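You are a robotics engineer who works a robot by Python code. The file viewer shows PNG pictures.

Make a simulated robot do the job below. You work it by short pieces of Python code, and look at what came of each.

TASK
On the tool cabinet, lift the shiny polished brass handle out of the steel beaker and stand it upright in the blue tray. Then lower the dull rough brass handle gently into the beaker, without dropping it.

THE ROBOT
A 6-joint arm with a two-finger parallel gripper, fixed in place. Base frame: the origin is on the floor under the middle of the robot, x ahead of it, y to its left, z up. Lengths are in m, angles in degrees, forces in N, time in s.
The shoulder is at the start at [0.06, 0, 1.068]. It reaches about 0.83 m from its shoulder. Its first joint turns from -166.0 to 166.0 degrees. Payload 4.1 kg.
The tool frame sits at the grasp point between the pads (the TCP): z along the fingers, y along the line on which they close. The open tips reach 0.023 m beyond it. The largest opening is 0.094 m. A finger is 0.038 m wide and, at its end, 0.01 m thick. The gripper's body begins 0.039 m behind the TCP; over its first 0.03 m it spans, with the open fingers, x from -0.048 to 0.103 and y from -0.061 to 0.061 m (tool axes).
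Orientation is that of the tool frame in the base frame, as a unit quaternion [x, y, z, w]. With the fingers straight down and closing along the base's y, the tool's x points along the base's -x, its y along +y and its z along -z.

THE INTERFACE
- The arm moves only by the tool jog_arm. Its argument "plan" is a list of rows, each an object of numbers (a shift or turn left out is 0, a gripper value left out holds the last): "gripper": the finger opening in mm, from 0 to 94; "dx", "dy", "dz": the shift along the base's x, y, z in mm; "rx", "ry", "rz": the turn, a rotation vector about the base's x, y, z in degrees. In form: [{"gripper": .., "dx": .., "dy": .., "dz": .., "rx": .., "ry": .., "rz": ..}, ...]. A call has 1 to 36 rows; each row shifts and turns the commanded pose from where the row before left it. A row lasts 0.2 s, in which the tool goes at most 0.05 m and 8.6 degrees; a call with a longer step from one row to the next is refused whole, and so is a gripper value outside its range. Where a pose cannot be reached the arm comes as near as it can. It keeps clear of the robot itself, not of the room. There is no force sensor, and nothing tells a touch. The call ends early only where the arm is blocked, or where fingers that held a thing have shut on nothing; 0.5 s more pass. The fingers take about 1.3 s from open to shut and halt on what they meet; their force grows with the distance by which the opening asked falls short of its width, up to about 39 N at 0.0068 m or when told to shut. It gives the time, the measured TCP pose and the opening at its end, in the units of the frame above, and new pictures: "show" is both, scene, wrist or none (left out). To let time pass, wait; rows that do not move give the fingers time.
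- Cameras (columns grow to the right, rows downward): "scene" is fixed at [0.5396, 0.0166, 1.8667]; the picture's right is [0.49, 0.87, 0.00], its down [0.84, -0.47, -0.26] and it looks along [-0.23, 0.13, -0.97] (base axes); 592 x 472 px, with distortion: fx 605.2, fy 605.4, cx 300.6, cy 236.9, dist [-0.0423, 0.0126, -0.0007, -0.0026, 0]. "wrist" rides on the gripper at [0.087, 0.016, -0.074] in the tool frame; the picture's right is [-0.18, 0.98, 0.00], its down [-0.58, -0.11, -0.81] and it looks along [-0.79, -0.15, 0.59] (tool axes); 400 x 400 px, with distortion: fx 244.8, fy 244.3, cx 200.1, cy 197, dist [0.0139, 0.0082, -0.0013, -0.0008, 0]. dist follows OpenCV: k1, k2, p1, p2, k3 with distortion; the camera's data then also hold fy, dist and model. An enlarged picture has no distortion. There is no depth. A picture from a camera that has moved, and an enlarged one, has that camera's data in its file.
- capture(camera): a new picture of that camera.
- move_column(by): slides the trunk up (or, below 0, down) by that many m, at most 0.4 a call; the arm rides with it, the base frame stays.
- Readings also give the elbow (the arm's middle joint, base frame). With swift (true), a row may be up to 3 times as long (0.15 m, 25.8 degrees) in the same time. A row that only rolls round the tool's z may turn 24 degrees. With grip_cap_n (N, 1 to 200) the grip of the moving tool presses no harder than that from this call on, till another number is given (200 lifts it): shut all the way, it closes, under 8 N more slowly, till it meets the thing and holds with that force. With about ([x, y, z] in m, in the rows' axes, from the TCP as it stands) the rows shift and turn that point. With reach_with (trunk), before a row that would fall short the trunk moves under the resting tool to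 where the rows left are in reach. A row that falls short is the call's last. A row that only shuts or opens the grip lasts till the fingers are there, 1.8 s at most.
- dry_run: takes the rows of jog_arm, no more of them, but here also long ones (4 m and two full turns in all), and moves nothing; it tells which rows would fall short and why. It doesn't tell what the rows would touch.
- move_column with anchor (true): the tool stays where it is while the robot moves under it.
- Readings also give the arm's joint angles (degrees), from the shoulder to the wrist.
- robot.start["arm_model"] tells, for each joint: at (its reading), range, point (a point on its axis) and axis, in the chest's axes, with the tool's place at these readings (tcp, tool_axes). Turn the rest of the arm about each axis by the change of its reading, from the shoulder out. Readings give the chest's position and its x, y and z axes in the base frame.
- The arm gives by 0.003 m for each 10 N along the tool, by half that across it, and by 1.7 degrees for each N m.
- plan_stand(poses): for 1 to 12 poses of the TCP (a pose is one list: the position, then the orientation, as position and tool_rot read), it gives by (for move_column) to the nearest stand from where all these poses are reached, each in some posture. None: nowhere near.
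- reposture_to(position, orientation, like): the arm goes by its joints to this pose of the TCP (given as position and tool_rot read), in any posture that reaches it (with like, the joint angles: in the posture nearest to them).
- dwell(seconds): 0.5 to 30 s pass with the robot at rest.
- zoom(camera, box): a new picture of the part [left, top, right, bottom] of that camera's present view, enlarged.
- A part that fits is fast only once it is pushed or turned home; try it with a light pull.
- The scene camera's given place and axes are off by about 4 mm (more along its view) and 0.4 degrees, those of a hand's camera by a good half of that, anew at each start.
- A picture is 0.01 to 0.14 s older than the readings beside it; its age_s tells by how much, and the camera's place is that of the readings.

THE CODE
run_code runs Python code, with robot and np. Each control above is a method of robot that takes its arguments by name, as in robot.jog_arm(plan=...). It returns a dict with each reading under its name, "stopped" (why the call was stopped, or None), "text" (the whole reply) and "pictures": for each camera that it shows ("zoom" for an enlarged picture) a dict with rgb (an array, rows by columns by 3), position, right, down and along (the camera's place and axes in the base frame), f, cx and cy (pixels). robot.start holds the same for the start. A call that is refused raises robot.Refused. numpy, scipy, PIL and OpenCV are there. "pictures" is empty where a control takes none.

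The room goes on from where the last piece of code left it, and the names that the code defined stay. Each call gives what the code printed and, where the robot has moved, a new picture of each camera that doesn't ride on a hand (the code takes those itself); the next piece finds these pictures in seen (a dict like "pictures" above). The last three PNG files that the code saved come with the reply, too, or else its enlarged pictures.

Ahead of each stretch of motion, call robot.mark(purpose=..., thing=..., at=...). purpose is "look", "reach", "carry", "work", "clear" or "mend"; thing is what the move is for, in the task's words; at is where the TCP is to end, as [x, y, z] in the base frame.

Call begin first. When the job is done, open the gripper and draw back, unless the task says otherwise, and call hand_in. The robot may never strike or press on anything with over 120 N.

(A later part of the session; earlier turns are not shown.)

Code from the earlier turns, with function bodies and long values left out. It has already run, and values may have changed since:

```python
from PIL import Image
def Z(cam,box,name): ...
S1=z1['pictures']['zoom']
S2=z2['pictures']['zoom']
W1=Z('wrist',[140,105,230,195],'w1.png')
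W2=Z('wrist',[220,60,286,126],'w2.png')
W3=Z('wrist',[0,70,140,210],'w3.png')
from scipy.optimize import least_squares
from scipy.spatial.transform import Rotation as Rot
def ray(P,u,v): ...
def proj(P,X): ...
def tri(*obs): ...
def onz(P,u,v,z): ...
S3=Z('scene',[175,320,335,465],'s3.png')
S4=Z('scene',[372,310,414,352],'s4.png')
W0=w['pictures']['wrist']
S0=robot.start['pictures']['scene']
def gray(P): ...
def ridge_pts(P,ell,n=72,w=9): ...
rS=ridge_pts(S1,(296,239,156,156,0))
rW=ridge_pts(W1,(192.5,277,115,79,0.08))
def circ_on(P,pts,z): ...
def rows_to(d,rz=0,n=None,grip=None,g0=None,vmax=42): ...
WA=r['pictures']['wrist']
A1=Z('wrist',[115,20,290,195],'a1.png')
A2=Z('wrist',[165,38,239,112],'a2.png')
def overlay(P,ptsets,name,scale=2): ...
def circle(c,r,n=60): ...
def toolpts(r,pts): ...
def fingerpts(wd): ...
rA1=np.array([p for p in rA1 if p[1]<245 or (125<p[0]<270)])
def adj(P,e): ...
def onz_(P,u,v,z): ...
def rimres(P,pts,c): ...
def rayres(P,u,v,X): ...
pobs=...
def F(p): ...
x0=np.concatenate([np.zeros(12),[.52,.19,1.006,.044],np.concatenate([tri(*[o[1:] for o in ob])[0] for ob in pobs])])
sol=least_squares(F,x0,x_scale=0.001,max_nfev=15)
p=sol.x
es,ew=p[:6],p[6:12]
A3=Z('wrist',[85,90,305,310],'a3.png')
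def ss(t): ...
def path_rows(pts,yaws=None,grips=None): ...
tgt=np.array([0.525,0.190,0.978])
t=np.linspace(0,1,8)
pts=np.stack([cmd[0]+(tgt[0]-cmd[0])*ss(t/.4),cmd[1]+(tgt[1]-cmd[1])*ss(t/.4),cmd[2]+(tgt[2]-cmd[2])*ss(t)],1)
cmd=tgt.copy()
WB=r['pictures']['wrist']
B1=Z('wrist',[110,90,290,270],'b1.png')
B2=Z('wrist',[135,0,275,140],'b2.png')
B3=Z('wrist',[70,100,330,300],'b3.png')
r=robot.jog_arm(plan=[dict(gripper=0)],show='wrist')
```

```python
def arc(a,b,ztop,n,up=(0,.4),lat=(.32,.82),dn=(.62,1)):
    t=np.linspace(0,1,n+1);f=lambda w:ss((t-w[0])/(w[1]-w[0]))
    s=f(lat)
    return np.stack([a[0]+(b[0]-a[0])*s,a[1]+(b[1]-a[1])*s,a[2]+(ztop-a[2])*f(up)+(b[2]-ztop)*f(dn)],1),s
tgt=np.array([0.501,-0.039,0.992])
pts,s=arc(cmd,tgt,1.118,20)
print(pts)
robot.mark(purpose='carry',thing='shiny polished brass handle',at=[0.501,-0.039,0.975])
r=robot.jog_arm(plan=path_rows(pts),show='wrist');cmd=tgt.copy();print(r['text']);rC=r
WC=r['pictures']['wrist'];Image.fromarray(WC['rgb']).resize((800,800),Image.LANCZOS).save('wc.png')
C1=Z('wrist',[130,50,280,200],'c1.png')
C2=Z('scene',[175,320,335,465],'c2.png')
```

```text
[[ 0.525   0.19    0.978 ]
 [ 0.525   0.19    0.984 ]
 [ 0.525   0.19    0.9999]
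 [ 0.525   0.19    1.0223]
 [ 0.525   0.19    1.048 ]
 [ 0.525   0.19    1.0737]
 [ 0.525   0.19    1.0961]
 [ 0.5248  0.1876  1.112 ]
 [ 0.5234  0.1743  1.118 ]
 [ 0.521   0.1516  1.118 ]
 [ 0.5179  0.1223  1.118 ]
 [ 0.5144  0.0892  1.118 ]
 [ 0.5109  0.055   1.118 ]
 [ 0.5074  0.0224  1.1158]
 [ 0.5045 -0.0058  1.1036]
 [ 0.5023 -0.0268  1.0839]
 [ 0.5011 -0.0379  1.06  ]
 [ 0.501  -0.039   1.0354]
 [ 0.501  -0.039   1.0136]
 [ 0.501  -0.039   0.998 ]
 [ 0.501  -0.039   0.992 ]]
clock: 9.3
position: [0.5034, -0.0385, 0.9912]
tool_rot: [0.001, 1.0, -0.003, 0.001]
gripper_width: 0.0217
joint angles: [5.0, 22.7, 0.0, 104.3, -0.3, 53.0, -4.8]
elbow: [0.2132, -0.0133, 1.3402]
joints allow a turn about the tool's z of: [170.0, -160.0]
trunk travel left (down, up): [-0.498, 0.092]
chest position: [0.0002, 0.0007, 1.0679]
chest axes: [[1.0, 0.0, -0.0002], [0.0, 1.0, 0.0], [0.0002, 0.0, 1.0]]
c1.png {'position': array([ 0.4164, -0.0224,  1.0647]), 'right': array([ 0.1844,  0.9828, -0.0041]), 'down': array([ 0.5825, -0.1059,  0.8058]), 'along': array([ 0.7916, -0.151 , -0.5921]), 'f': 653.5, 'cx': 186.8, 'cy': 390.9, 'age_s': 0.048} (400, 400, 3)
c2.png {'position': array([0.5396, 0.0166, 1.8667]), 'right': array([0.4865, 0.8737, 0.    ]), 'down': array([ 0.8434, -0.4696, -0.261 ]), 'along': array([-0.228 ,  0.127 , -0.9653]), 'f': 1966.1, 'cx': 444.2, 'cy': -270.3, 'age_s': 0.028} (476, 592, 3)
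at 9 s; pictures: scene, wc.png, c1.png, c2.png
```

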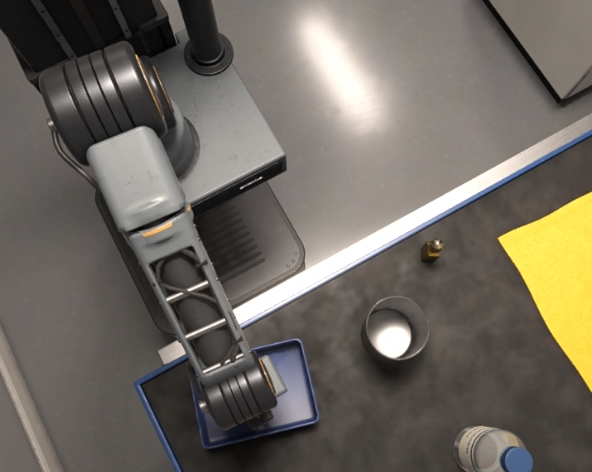

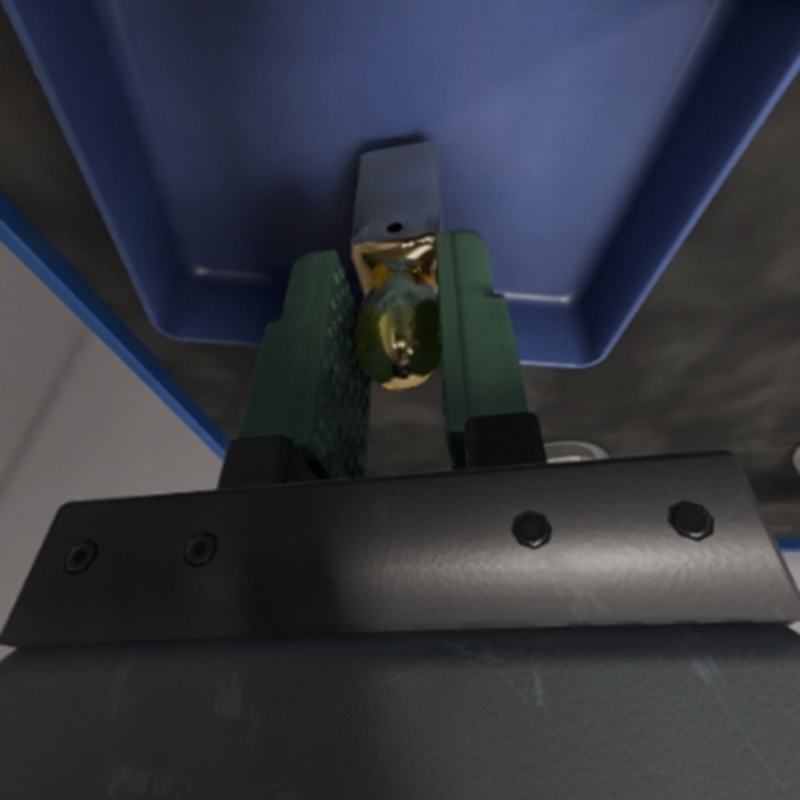

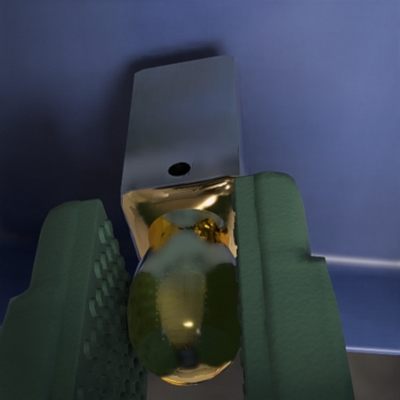

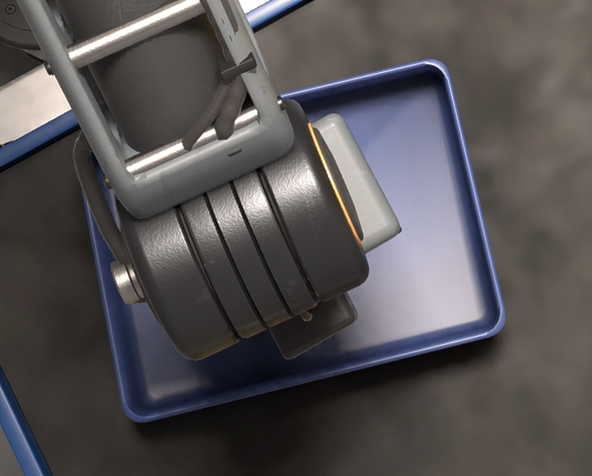

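```python
def onx(P,u,v,x):
    o,d=ray(P,u,v);return (o+d*(x-o[0])/d[0]).round(4)
Cw=adj(C1,ew)
for x in (0.490,0.4912,0.4925):
    print(x,[onx(Cw,u,v,x) for u,v in [(134,72),(233,54),(121,192),(243,174)]])
C3=Z('wrist',[60,100,140,180],'c3.png')
C4=Z('wrist',[245,110,325,190],'c4.png')
C5=Z('scene',[280,385,328,433],'c5.png')
print(tri((adj(WC,ew),100,135),(adj(S3,es),152,396)),tri((adj(WC,ew),284,149),(adj(S3,es),482,315)))
print(tri((adj(WC,ew),81,167),(adj(S3,es),128,417)),tri((adj(WC,ew),300,181),(adj(S3,es),500,329)))
```

```text
0.49 [array([ 0.49  , -0.0496,  0.918 ]), array([ 0.49  , -0.0269,  0.9181]), array([ 0.49  , -0.0496,  0.9613]), array([ 0.49  , -0.0265,  0.9615])]
0.4912 [array([ 0.4912, -0.05  ,  0.9156]), array([ 0.4912, -0.027 ,  0.9157]), array([ 0.4912, -0.0501,  0.9596]), array([ 0.4912, -0.0266,  0.9599])]
0.4925 [array([ 0.4925, -0.0505,  0.9131]), array([ 0.4925, -0.027 ,  0.9132]), array([ 0.4925, -0.0506,  0.9578]), array([ 0.4925, -0.0267,  0.9581])]
c3.png {'position': array([ 0.4164, -0.0224,  1.0647]), 'right': array([ 0.1844,  0.9828, -0.0041]), 'down': array([ 0.5825, -0.1059,  0.8058]), 'along': array([ 0.7916, -0.151 , -0.5921]), 'f': 1226.3, 'cx': 698.1, 'cy': 484.1, 'age_s': 0.048} (400, 400, 3)
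c4.png {'position': array([ 0.4164, -0.0224,  1.0647]), 'right': array([ 0.1844,  0.9828, -0.0041]), 'down': array([ 0.5825, -0.1059,  0.8058]), 'along': array([ 0.7916, -0.151 , -0.5921]), 'f': 1225.0, 'cx': -223.8, 'cy': 434.6, 'age_s': 0.048} (400, 400, 3)
c5.png {'position': array([0.5396, 0.0166, 1.8667]), 'right': array([0.4865, 0.8737, 0.    ]), 'down': array([ 0.8434, -0.4696, -0.261 ]), 'along': array([-0.228 ,  0.127 , -0.9653]), 'f': 5925.1, 'cx': 261.0, 'cy': -1453.8, 'age_s': 0.028} (476, 592, 3)
(array([ 0.5335, -0.1308,  0.9024]), [0.0002, 0.0002]) (array([0.5772, 0.0218, 0.9021]), [0.0004, 0.0004])
(array([ 0.5365, -0.1397,  0.9345]), [0.0001, 0.0001]) (array([0.5849, 0.0275, 0.934 ]), [0.0014, 0.0014])
at 9 s; pictures: c3.png, c4.png, c5.png
```

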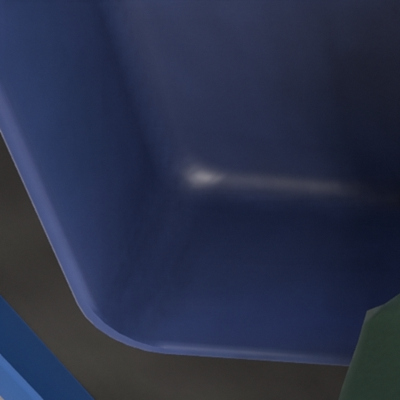

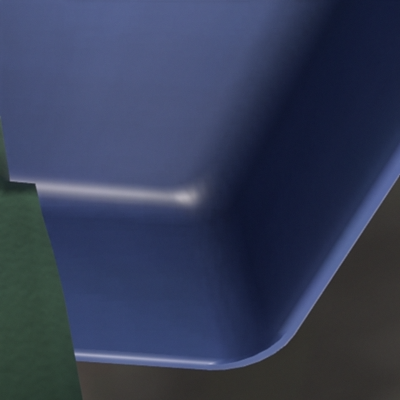

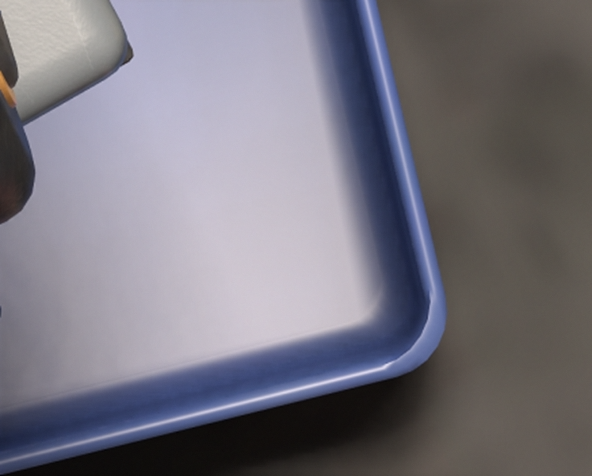

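```python
robot.mark(purpose='carry',thing='shiny polished brass handle',at=[0.501,-0.039,0.9755])
r=robot.jog_arm(plan=[dict(dz=d) for d in (-3.5,-5,-3.5,-2,-1.5,-1)],show='wrist');cmd[2]-=0.0165;print(cmd,r['text'])
D1=Z('wrist',[130,50,280,200],'d1.png')
Image.fromarray(np.hstack([C1['rgb'],D1['rgb']])).resize((1600,800),Image.LANCZOS).save('d1.png')
```

```text
[ 0.501  -0.039   0.9755] clock: 10.6
position: [0.503, -0.039, 0.9777]
tool_rot: [0.0, 1.0, -0.002, 0.0]
gripper_width: 0.0217
joint angles: [5.0, 23.9, 0.0, 105.1, -0.4, 50.8, -4.7]
elbow: [0.218, -0.0121, 1.3367]
joints allow a turn about the tool's z of: [170.0, -160.0]
trunk travel left (down, up): [-0.498, 0.092]
chest position: [-0.0002, 0.0008, 1.068]
chest axes: [[1.0, 0.0, 0.0002], [0.0, 1.0, -0.0001], [-0.0002, 0.0001, 1.0]]
d1.png {'position': array([ 0.4149, -0.0219,  1.051 ]), 'right': array([ 0.1844,  0.9828, -0.0058]), 'down': array([ 0.5801, -0.1041,  0.8079]), 'along': array([ 0.7934, -0.1524, -0.5894]), 'f': 653.5, 'cx': 186.8, 'cy': 390.9, 'age_s': 0.05} (400, 400, 3)
at 11 s; pictures: scene, d1.png
```

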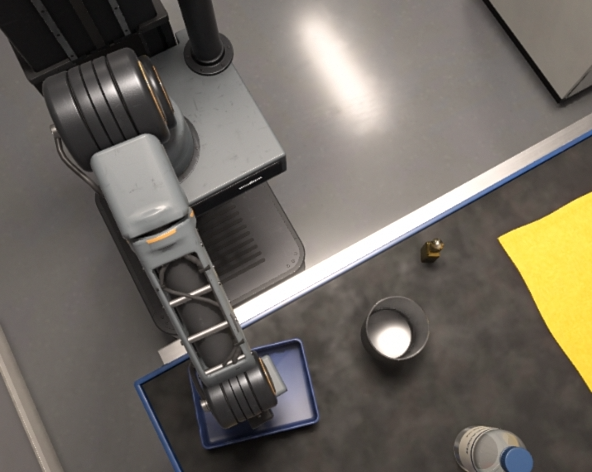

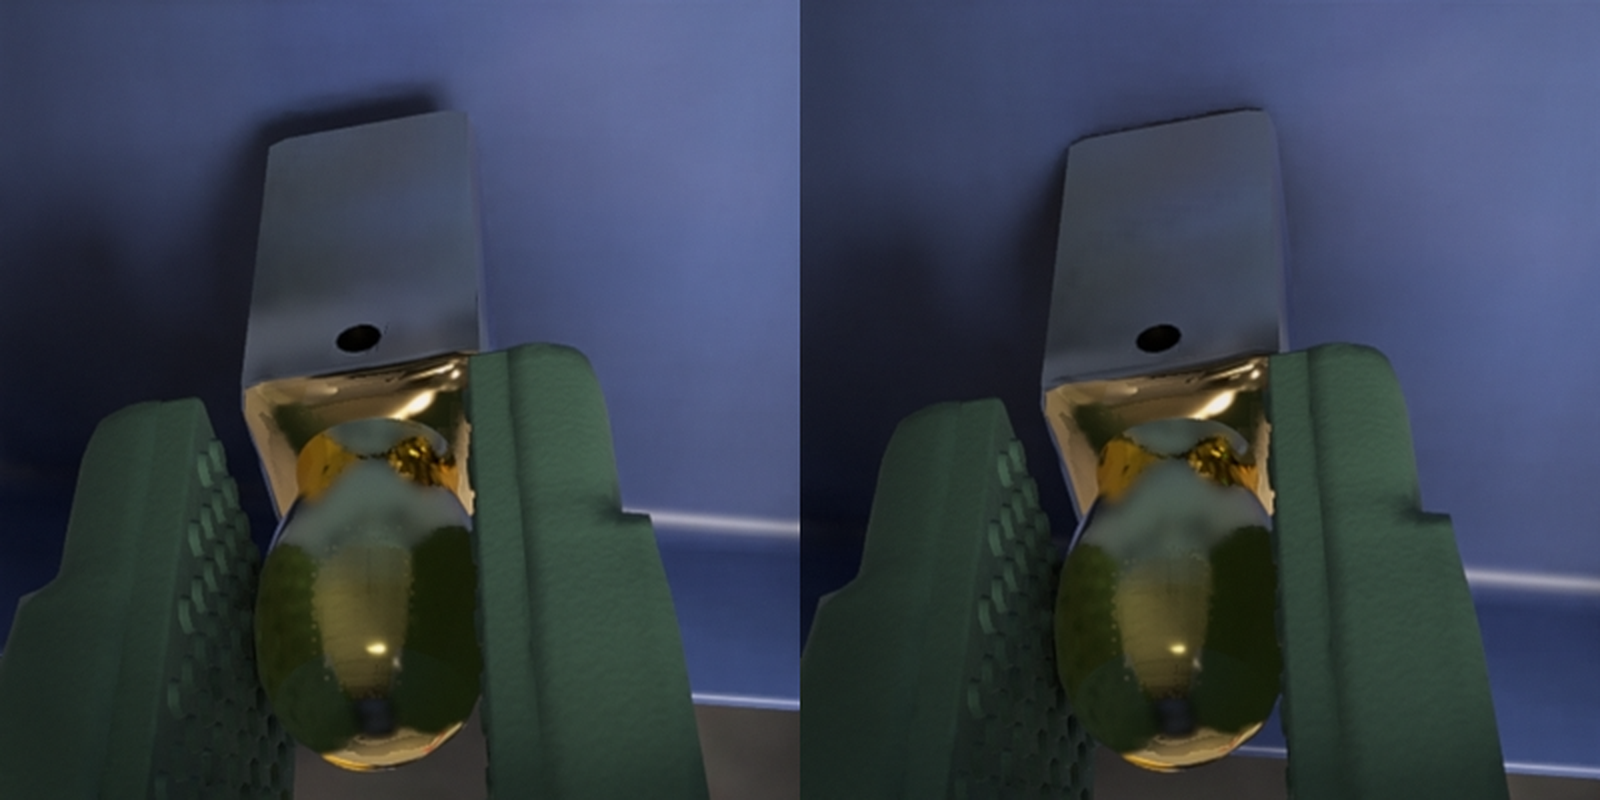

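```python
robot.mark(purpose='clear',thing='shiny polished brass handle',at=[0.501,-0.039,1.06])
r=robot.jog_arm(plan=[dict(gripper=44)],show='wrist');print(r['text'])
Image.fromarray(r['pictures']['wrist']['rgb']).resize((800,800),Image.LANCZOS).save('we.png')
assert r['gripper_width']>0.04
tgt=np.array([0.4445,0.317,1.03])
pts,s=arc(cmd,tgt,1.07,18,up=(0,.34),lat=(.22,.94),dn=(.72,1))
print(pts, np.linalg.norm(np.diff(pts,axis=0),axis=1).max())
robot.mark(purpose='reach',thing='dull rough brass handle',at=[0.445,0.317,0.975])
r=robot.jog_arm(plan=path_rows(pts),show='wrist');cmd=tgt.copy();print(r['text']);rE=r
WE=r['pictures']['wrist'];Image.fromarray(WE['rgb']).resize((800,800),Image.LANCZOS).save('wf.png')
E1=Z('wrist',[140,25,260,145],'e1.png')
```

```text
clock: 11.8
position: [0.5029, -0.0398, 0.9745]
tool_rot: [0.0, 1.0, 0.0, 0.0]
gripper_width: 0.0431
joint angles: [5.1, 24.3, 0.0, 105.2, 0.0, 50.7, -5.1]
elbow: [0.2213, -0.0153, 1.3378]
joints allow a turn about the tool's z of: [170.0, -160.0]
trunk travel left (down, up): [-0.498, 0.092]
chest position: [0.0001, 0.0008, 1.0679]
chest axes: [[1.0, 0.0, -0.0001], [0.0, 1.0, 0.0], [0.0001, 0.0, 1.0]]
[[ 0.501  -0.039   0.9755]
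 [ 0.501  -0.039   0.9822]
 [ 0.501  -0.039   0.9992]
 [ 0.501  -0.039   1.0214]
 [ 0.501  -0.039   1.0438]
 [ 0.5    -0.0325  1.0617]
 [ 0.4972 -0.0153  1.0699]
 [ 0.4931  0.0106  1.07  ]
 [ 0.488   0.0432  1.07  ]
 [ 0.482   0.0806  1.07  ]
 [ 0.4756  0.1209  1.07  ]
 [ 0.4691  0.162   1.07  ]
 [ 0.4627  0.202   1.07  ]
 [ 0.4569  0.239   1.07  ]
 [ 0.4518  0.2709  1.0656]
 [ 0.4479  0.2959  1.0556]
 [ 0.4453  0.3119  1.0439]
 [ 0.4445  0.317   1.0341]
 [ 0.4445  0.317   1.03  ]] 0.0416330275447033
clock: 15.8
position: [0.4465, 0.317, 1.03]
tool_rot: [0.0, 1.0, 0.0, 0.0]
gripper_width: 0.0431
joint angles: [-39.4, 28.7, 0.0, 87.9, 0.1, 63.6, 39.4]
elbow: [0.1968, 0.1144, 1.3204]
joints allow a turn about the tool's z of: [130.0, -210.0]
trunk travel left (down, up): [-0.498, 0.092]
chest position: [-0.0, 0.0008, 1.0679]
chest axes: [[1.0, 0.0, 0.0], [0.0, 1.0, -0.0001], [0.0, 0.0001, 1.0]]
e1.png {'position': array([0.3582, 0.3336, 1.1035]), 'right': array([ 0.1836,  0.983 , -0.0022]), 'down': array([ 0.5851, -0.1075,  0.8038]), 'along': array([ 0.79  , -0.1487, -0.5948]), 'f': 817.7, 'cx': 200.1, 'cy': 571.3, 'age_s': 0.024} (400, 400, 3)
at 16 s; pictures: scene, we.png, wf.png, e1.png
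```

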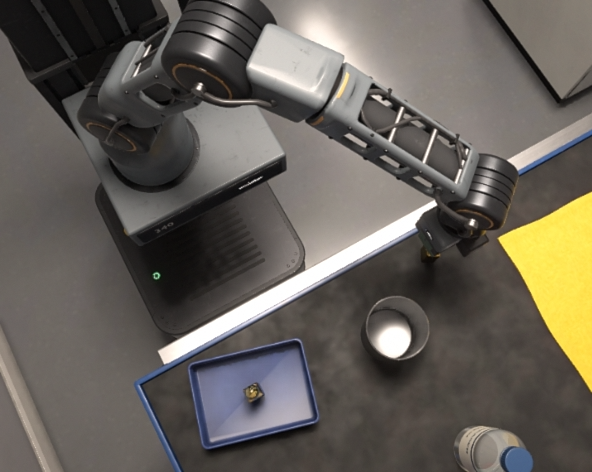

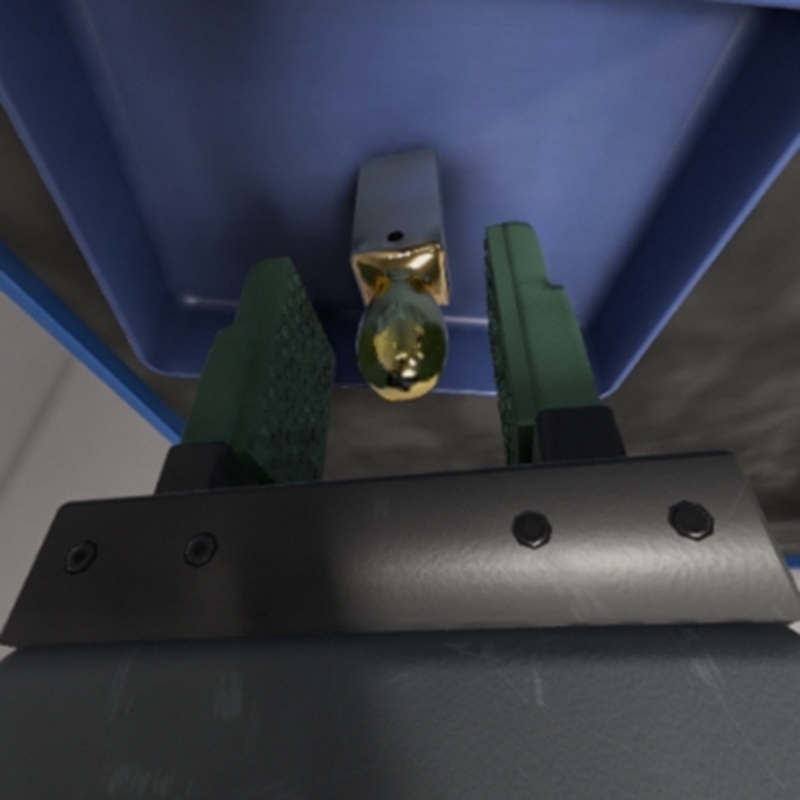

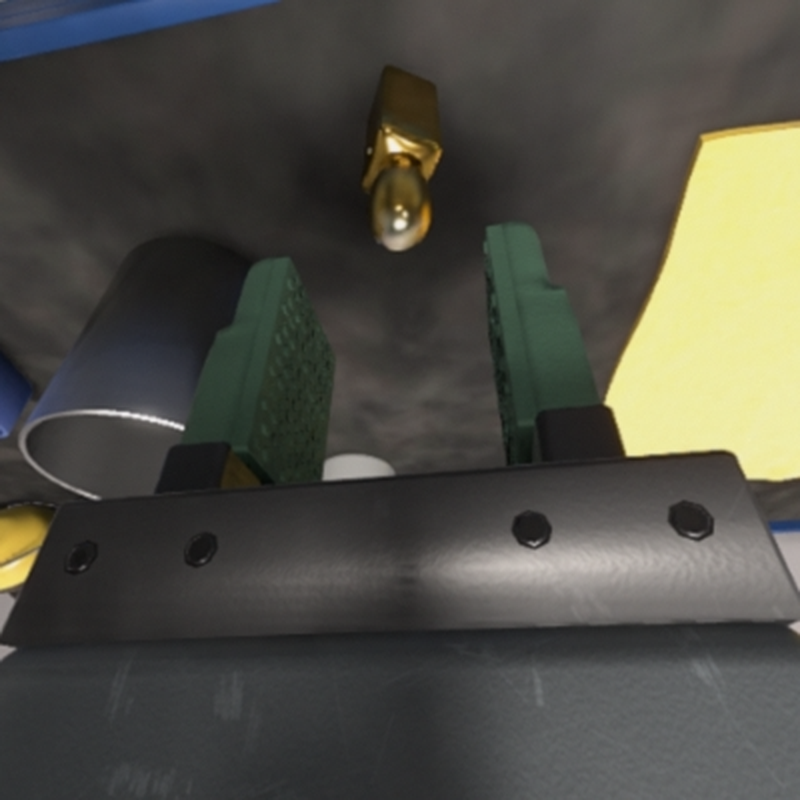

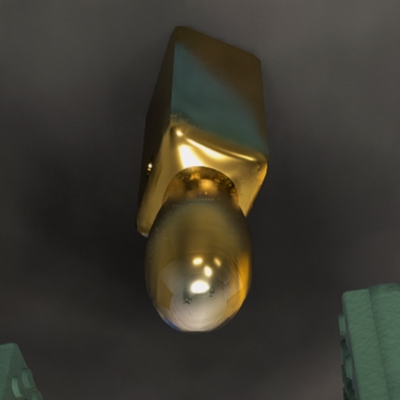

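```python
Ew=adj(E1,ew);S2a=adj(S2,es);W2a=adj(W2,ew)
print('egg',tri((Ew,198.5,263),(S2a,303,206),(W2a,208,261)))
print('top',tri((Ew,174,122),(S2a,238,183),(W2a,186,158)))
print('bot',tri((Ew,177,26),(S2a,197,232),(W2a,165,63)))
S5=Z('scene',[350,280,445,375],'s5.png')
print(circ_on(adj(S5,es),ridge_pts(S5,(296,239,156,156,0)),1.005),circ_on(adj(S1,es),rS,1.005))
S6=Z('scene',[225,365,285,425],'s6.png')
```

```text
egg (array([0.4462, 0.3161, 0.9649]), [0.0001, 0.0001, 0.0001])
top (array([0.4316, 0.3138, 0.9413]), [0.0006, 0.0001, 0.0006])
bot (array([0.4318, 0.3133, 0.8948]), [0.0001, 0.0003, 0.0003])
s5.png {'position': array([0.5396, 0.0166, 1.8667]), 'right': array([0.4865, 0.8737, 0.    ]), 'down': array([ 0.8434, -0.4696, -0.261 ]), 'along': array([-0.228 ,  0.127 , -0.9653]), 'f': 3008.7, 'cx': -188.7, 'cy': -214.7, 'age_s': 0.037} (476, 592, 3)
(array([0.5262, 0.1891, 0.0446]), 0.00037) (array([0.5262, 0.1891, 0.0446]), 0.00025)
s6.png {'position': array([0.5396, 0.0166, 1.8667]), 'right': array([0.4865, 0.8737, 0.    ]), 'down': array([ 0.8434, -0.4696, -0.261 ]), 'along': array([-0.228 ,  0.127 , -0.9653]), 'f': 4756.3, 'cx': 654.6, 'cy': -1008.5, 'age_s': 0.037} (476, 592, 3)
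at 16 s; pictures: s5.png, s6.png
```

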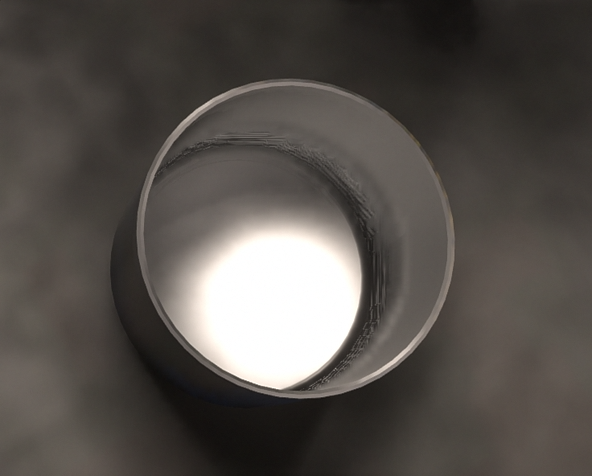

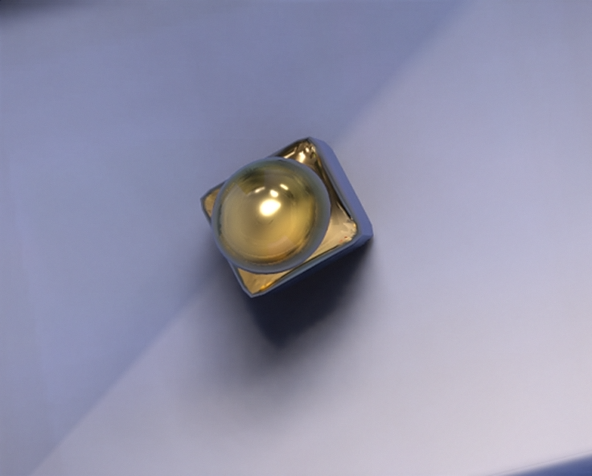

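```python
tgt=np.array([0.4445,0.317,0.975])
robot.mark(purpose='reach',thing='dull rough brass handle',at=tgt.tolist())
r=robot.jog_arm(plan=rows_to(tgt-cmd,n=5)+[dict(gripper=0)],show='wrist');cmd=tgt.copy();print(r['text']);rH=r
WH=r['pictures']['wrist'];Image.fromarray(WH['rgb']).resize((800,800),Image.LANCZOS).save('wh.png')
H1=Z('wrist',[130,50,280,200],'h1.png')
```

```text
clock: 18.3
position: [0.4444, 0.3179, 0.9747]
tool_rot: [0.0, 1.0, 0.0, 0.0]
gripper_width: 0.0195
joint angles: [-39.4, 32.8, 0.0, 91.2, 0.1, 56.1, 39.4]
elbow: [0.2157, 0.1231, 1.3114]
joints allow a turn about the tool's z of: [130.0, -210.0]
trunk travel left (down, up): [-0.498, 0.092]
chest position: [-0.0, 0.0008, 1.0679]
chest axes: [[1.0, 0.0, 0.0], [0.0, 1.0, -0.0001], [0.0, 0.0001, 1.0]]
h1.png {'position': array([0.3576, 0.3335, 1.0492]), 'right': array([ 0.1834,  0.9831, -0.0008]), 'down': array([ 0.5842, -0.1083,  0.8044]), 'along': array([ 0.7906, -0.148 , -0.5941]), 'f': 653.5, 'cx': 186.8, 'cy': 390.9, 'age_s': 0.028} (400, 400, 3)
at 18 s; pictures: scene, wh.png, h1.png
```

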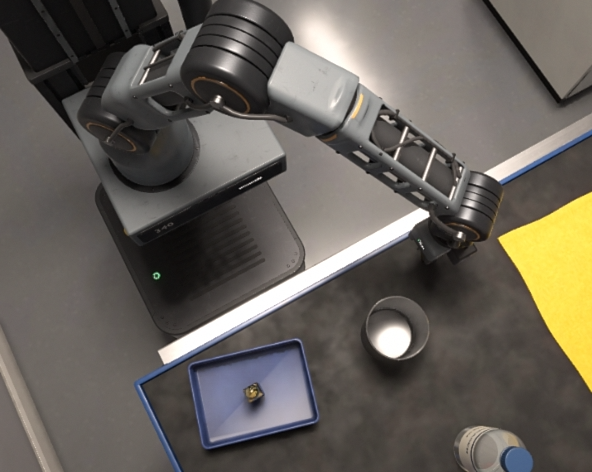

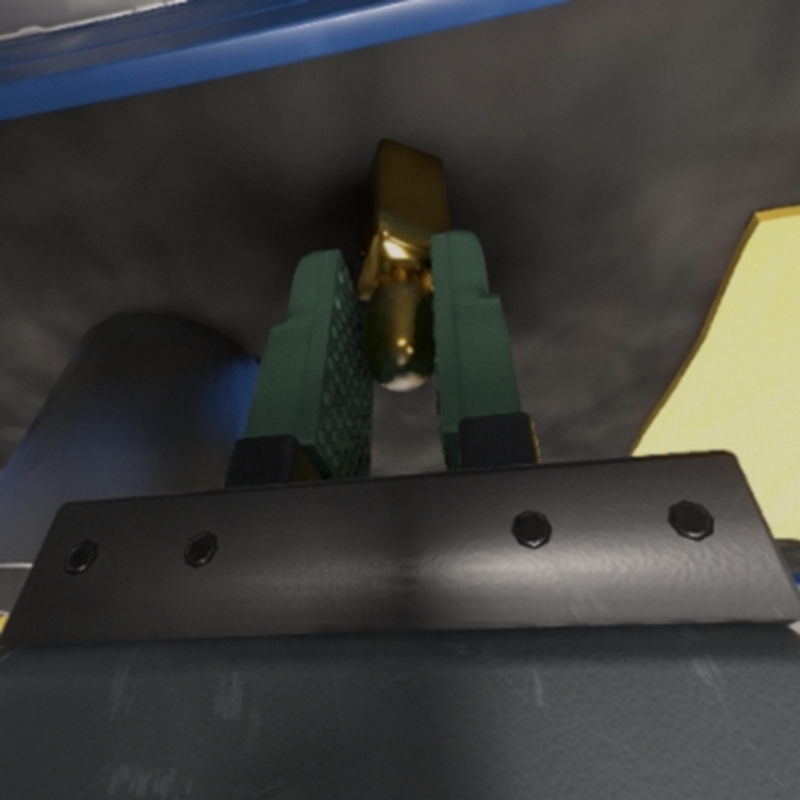

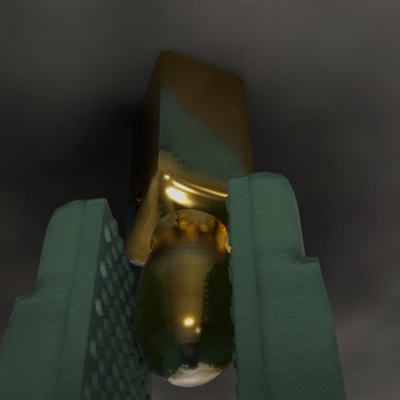

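```python
tgt=np.array([0.525,0.190,0.995])
pts,s=arc(cmd,tgt,1.118,21,up=(0,.38),lat=(.25,.66),dn=(.56,1))
print(pts)
robot.mark(purpose='carry',thing='dull rough brass handle',at=[0.525,0.190,0.978])
r=robot.jog_arm(plan=path_rows(pts),show='wrist');cmd=tgt.copy();print(r['text']);rI=r
WI=r['pictures']['wrist'];Image.fromarray(WI['rgb']).resize((800,800),Image.LANCZOS).save('wi.png')
I1=Z('wrist',[130,50,280,200],'i1.png')
```

```text
[[0.4445 0.317  0.975 ]
 [0.4445 0.317  0.9812]
 [0.4445 0.317  0.9974]
 [0.4445 0.317  1.0204]
 [0.4445 0.317  1.0468]
 [0.4445 0.317  1.0731]
 [0.4462 0.3143 1.096 ]
 [0.4531 0.3034 1.1121]
 [0.4639 0.2864 1.118 ]
 [0.477  0.2657 1.118 ]
 [0.491  0.2437 1.118 ]
 [0.5043 0.2227 1.118 ]
 [0.5154 0.2052 1.1178]
 [0.5228 0.1935 1.1119]
 [0.525  0.19   1.0998]
 [0.525  0.19   1.0832]
 [0.525  0.19   1.0641]
 [0.525  0.19   1.0442]
 [0.525  0.19   1.0255]
 [0.525  0.19   1.0098]
 [0.525  0.19   0.999 ]
 [0.525  0.19   0.995 ]]
clock: 23.0
position: [0.526, 0.1899, 0.9943]
tool_rot: [0.0, 1.0, 0.0, 0.0]
gripper_width: 0.0195
joint angles: [-22.1, 31.7, 0.0, 89.3, 0.0, 59.1, 22.0]
elbow: [0.2405, 0.0726, 1.3126]
joints allow a turn about the tool's z of: [150.0, -190.0]
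trunk travel left (down, up): [-0.498, 0.092]
chest position: [0.0001, 0.0008, 1.0679]
chest axes: [[1.0, 0.0, -0.0001], [0.0, 1.0, -0.0001], [0.0001, 0.0001, 1.0]]
i1.png {'position': array([0.4382, 0.2051, 1.0688]), 'right': array([ 0.184 ,  0.9829, -0.001 ]), 'down': array([ 0.5829, -0.1083,  0.8052]), 'along': array([ 0.7914, -0.1488, -0.5929]), 'f': 653.5, 'cx': 186.8, 'cy': 390.9, 'age_s': 0.034} (400, 400, 3)
at 23 s; pictures: scene, wi.png, i1.png
```

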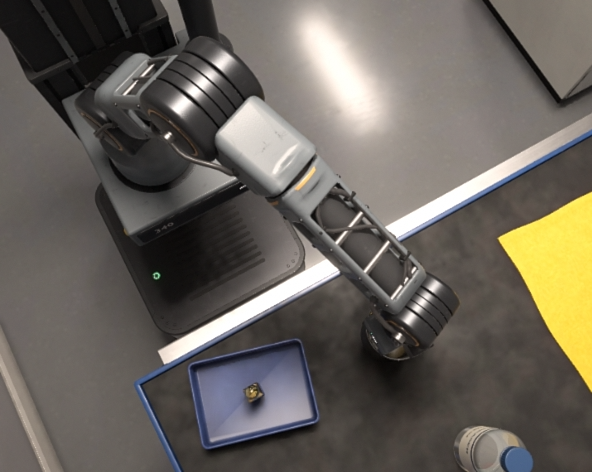

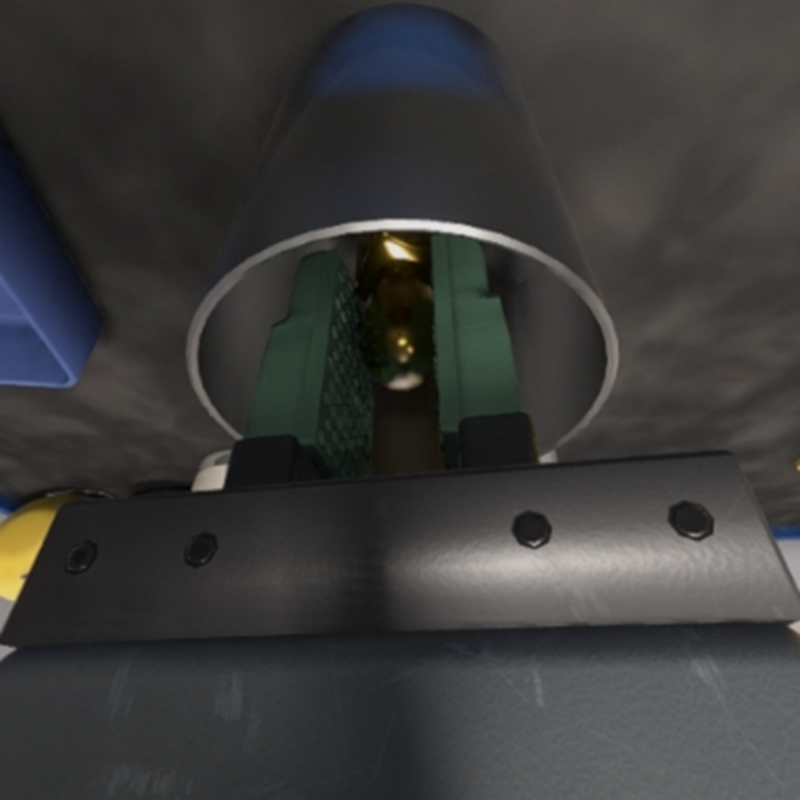

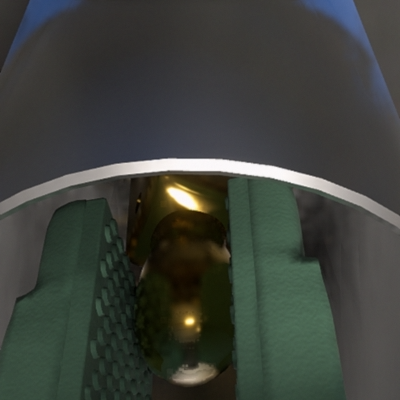

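```python
J1=Z('wrist',[340,200,400,260],'j1.png')
print(onz(WI,399,233,0.9),onz(WI,399,233,0.95))
print(proj(W0,onz(WI,399,233,0.9)),proj(S0,onz(WI,399,233,0.9)),proj(WE,onz(WI,399,233,0.9)),proj(WE,onz(WI,399,233,0.95)))
Image.fromarray(W0['rgb']).resize((1000,1000),Image.LANCZOS).save('w0.png')
```

```text
j1.png {'position': array([0.4382, 0.2051, 1.0688]), 'right': array([ 0.184 ,  0.9829, -0.001 ]), 'down': array([ 0.5829, -0.1083,  0.8052]), 'along': array([ 0.7914, -0.1488, -0.5929]), 'f': 1637.8, 'cx': -927.5, 'cy': -20.8, 'age_s': 0.034} (400, 400, 3)
[0.8018 0.4271 0.9   ] [0.6941 0.3613 0.95  ]
[[292.7585 198.3122]] [[612.5522 417.2189]] [[293.2017 242.8945]] [[262.0826 245.6246]]
at 23 s; pictures: j1.png, w0.png
```

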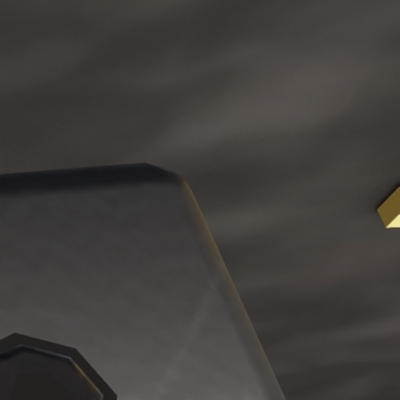

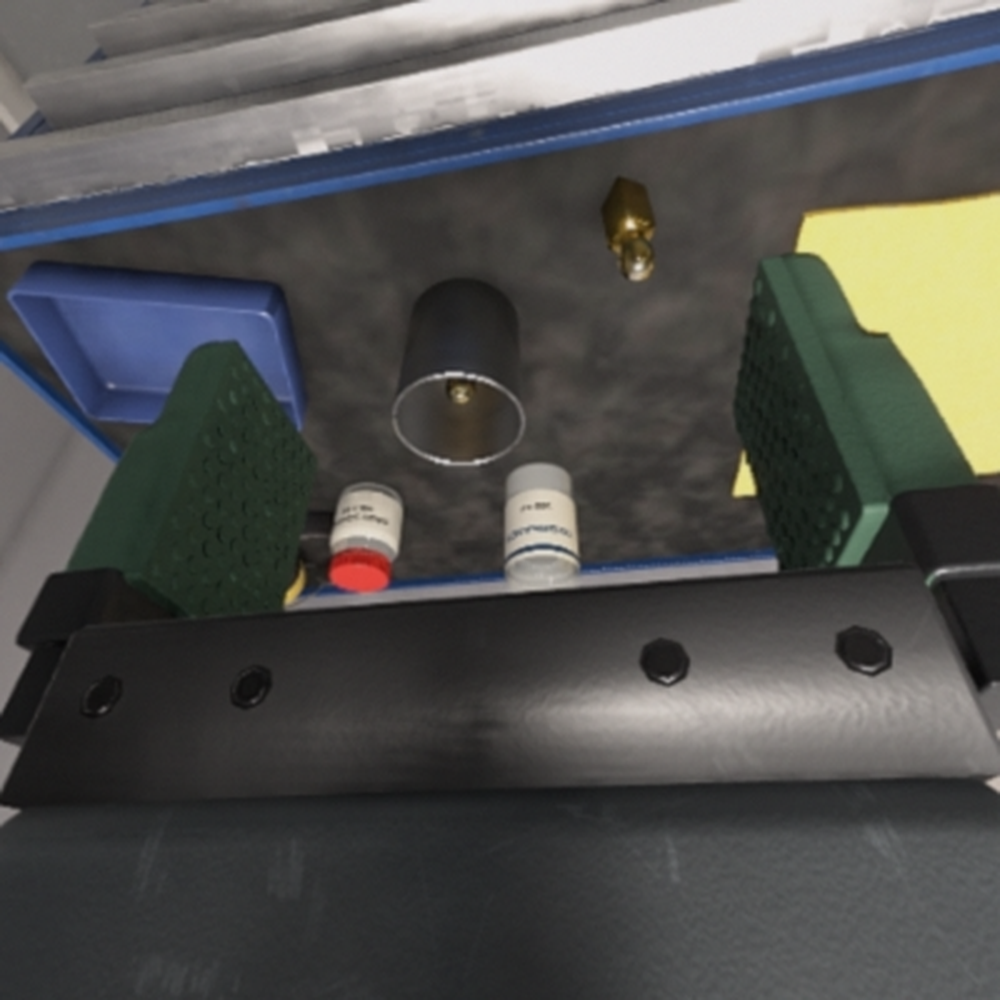

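```python
robot.mark(purpose='carry',thing='dull rough brass handle',at=[0.525,0.190,0.977])
r=robot.jog_arm(plan=[dict(dz=d) for d in (-3,-4.5,-3.5,-2.5,-2,-1.5,-1)],show='wrist');cmd[2]-=0.018;print(cmd,r['text'])
Image.fromarray(r['pictures']['wrist']['rgb']).resize((800,800),Image.LANCZOS).save('wj.png')
```

```text
[0.525 0.19  0.977] clock: 24.7
position: [0.5259, 0.1881, 0.9783]
tool_rot: [0.0, 1.0, 0.0, 0.001]
gripper_width: 0.0184
joint angles: [-22.0, 33.0, 0.0, 90.1, 0.1, 56.8, 22.0]
elbow: [0.2447, 0.076, 1.3088]
joints allow a turn about the tool's z of: [150.0, -190.0]
trunk travel left (down, up): [-0.498, 0.092]
chest position: [-0.0002, 0.0008, 1.068]
chest axes: [[1.0, 0.0, 0.0002], [0.0, 1.0, -0.0001], [-0.0002, 0.0001, 1.0]]
at 25 s; pictures: scene, wj.png
```

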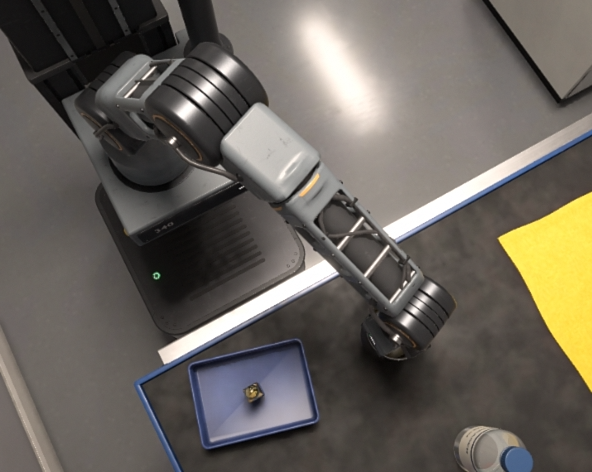

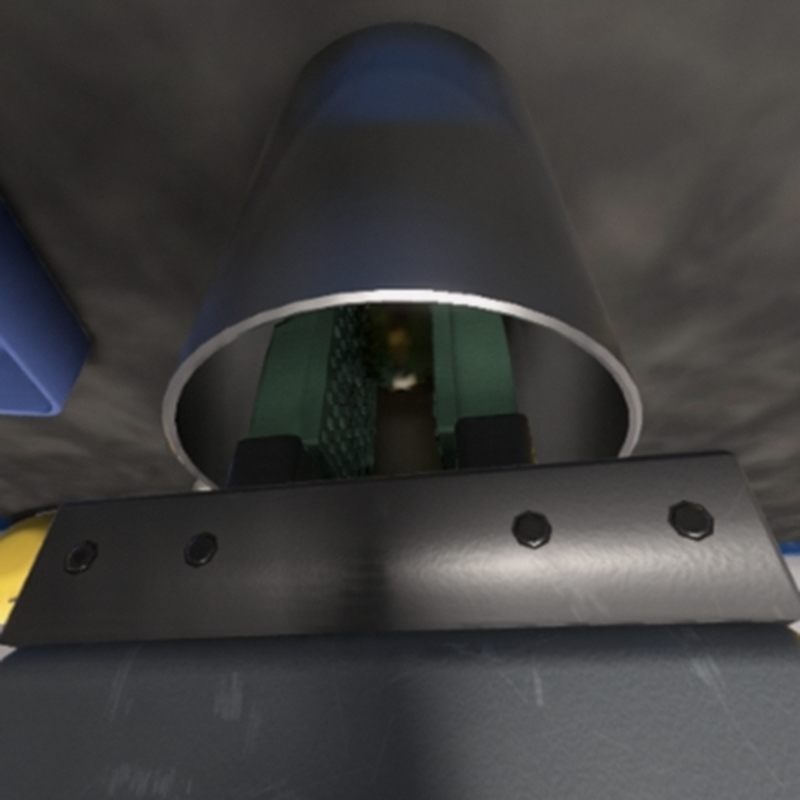

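```python
robot.mark(purpose='clear',thing='dull rough brass handle',at=[0.40,0.22,1.17])
r=robot.jog_arm(plan=[dict(gripper=34)],show='wrist');print(r['text'])
Image.fromarray(r['pictures']['wrist']['rgb']).resize((800,800),Image.LANCZOS).save('wk.png')
```

```text
clock: 25.5
position: [0.5252, 0.1883, 0.9759]
tool_rot: [0.0, 1.0, 0.0, 0.001]
gripper_width: 0.0345
joint angles: [-22.1, 33.2, 0.0, 90.3, 0.0, 56.6, 22.1]
elbow: [0.2477, 0.0748, 1.3082]
joints allow a turn about the tool's z of: [150.0, -190.0]
trunk travel left (down, up): [-0.498, 0.092]
chest position: [-0.0001, 0.0008, 1.0678]
chest axes: [[1.0, 0.0, 0.0001], [0.0, 1.0, -0.0001], [-0.0001, 0.0001, 1.0]]
at 26 s; pictures: scene, wk.png
```

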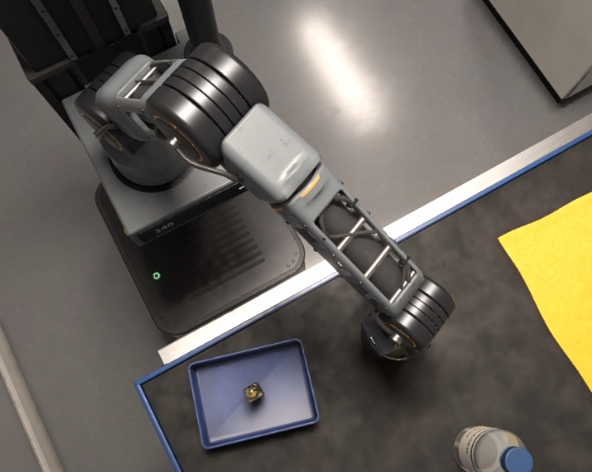

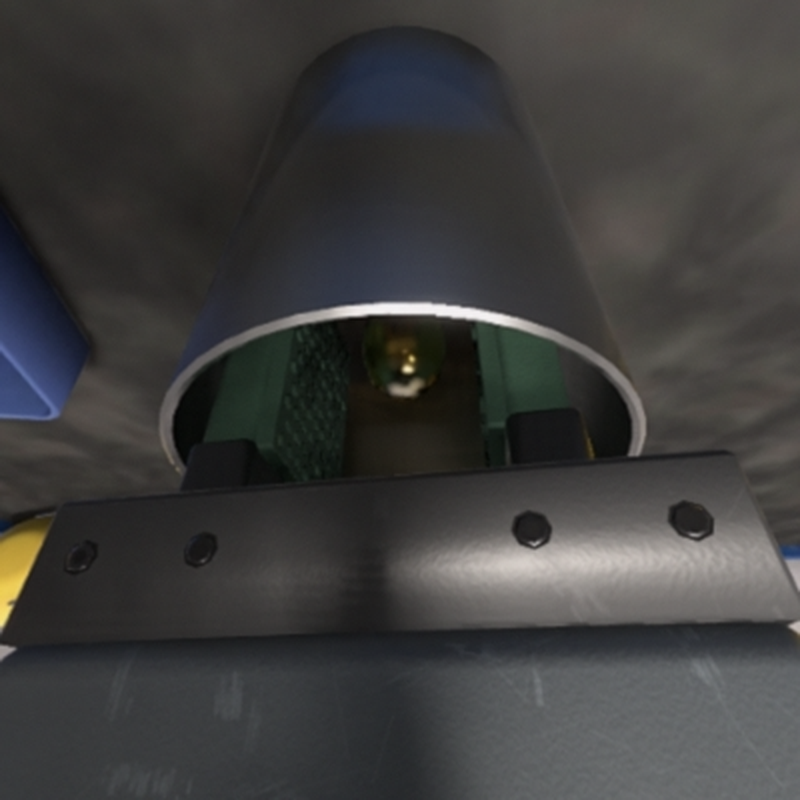

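```python
tgt=np.array([0.40,0.21,1.16])
t=np.linspace(0,1,13);s=ss((t-.4)/.6)
pts=np.stack([cmd[0]+(tgt[0]-cmd[0])*s,cmd[1]+(tgt[1]-cmd[1])*s,cmd[2]+(tgt[2]-cmd[2])*ss(t/.9)],1)
grips=[94 if q[2]>1.11 else None for q in pts]
robot.mark(purpose='clear',thing='dull rough brass handle',at=tgt.tolist())
r=robot.jog_arm(plan=path_rows(pts,grips=grips),show='wrist');cmd=tgt.copy();print(r['text'])
Image.fromarray(r['pictures']['wrist']['rgb']).resize((800,800),Image.LANCZOS).save('wl.png')
S7=Z('scene',[350,280,445,375],'s7.png')
S8=Z('scene',[175,320,335,465],'s8.png')
print(circ_on(adj(S7,es),ridge_pts(S7,(296,239,156,156,0)),1.005))
```

```text
clock: 28.2
position: [0.4015, 0.2101, 1.1603]
tool_rot: [0.0, 1.0, -0.002, 0.002]
gripper_width: 0.0937
joint angles: [-31.5, 5.1, 0.0, 97.4, -0.3, 77.5, 31.5]
elbow: [0.111, 0.0343, 1.3768]
joints allow a turn about the tool's z of: [140.0, -200.0]
trunk travel left (down, up): [-0.498, 0.092]
chest position: [-0.0001, 0.0008, 1.0679]
chest axes: [[1.0, 0.0, 0.0001], [0.0, 1.0, -0.0001], [-0.0001, 0.0001, 1.0]]
s7.png {'position': array([0.5396, 0.0166, 1.8667]), 'right': array([0.4865, 0.8737, 0.    ]), 'down': array([ 0.8434, -0.4696, -0.261 ]), 'along': array([-0.228 ,  0.127 , -0.9653]), 'f': 3008.7, 'cx': -188.7, 'cy': -214.7, 'age_s': 0.021} (476, 592, 3)
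s8.png {'position': array([0.5396, 0.0166, 1.8667]), 'right': array([0.4865, 0.8737, 0.    ]), 'down': array([ 0.8434, -0.4696, -0.261 ]), 'along': array([-0.228 ,  0.127 , -0.9653]), 'f': 1966.1, 'cx': 444.2, 'cy': -270.3, 'age_s': 0.021} (476, 592, 3)
(array([0.5263, 0.1891, 0.0446]), 0.00029)
at 28 s; pictures: scene, wl.png, s7.png, s8.png
```

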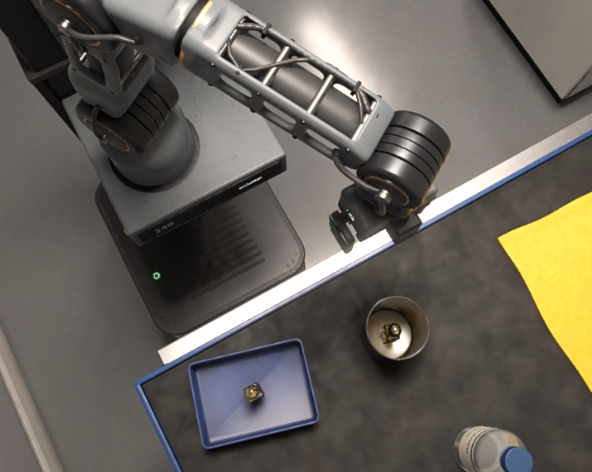

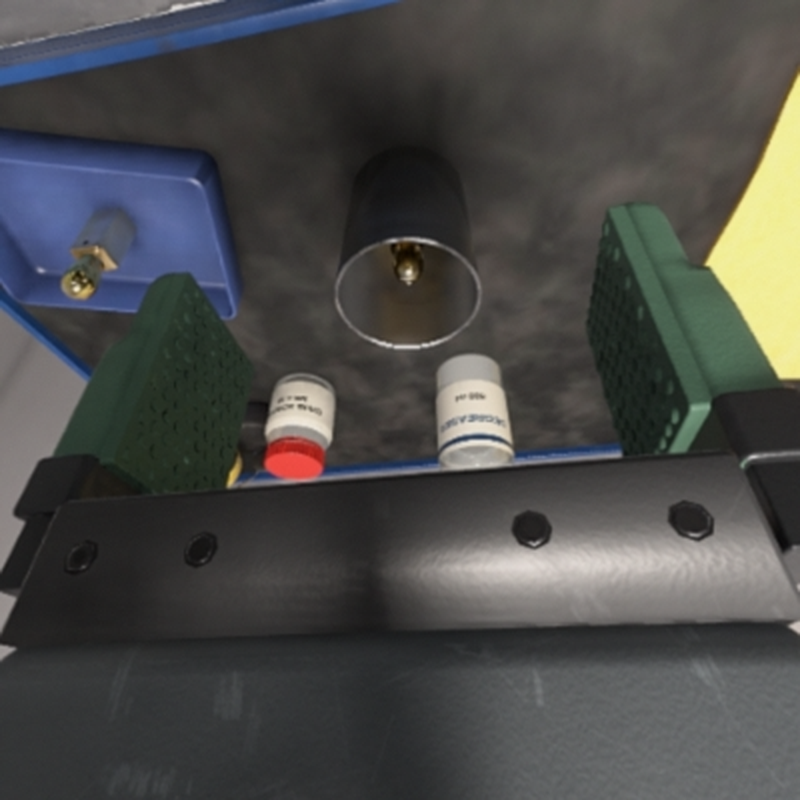

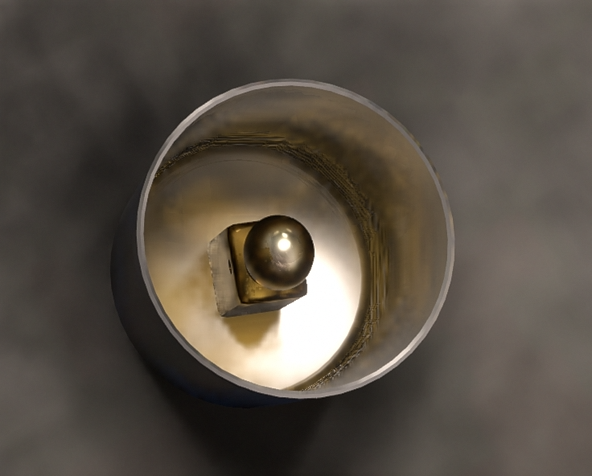

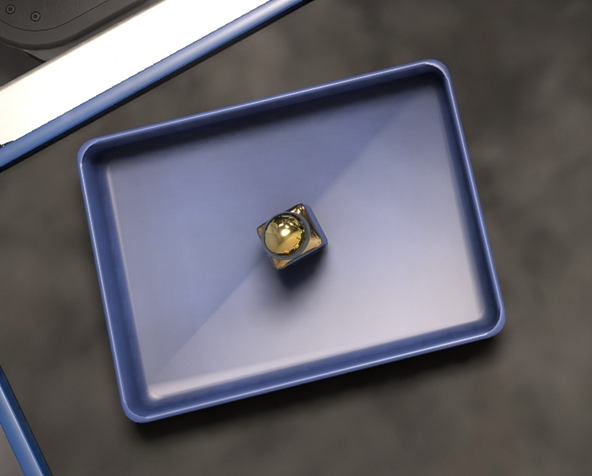

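Request:
hand_in()

```text
Handed in.
```

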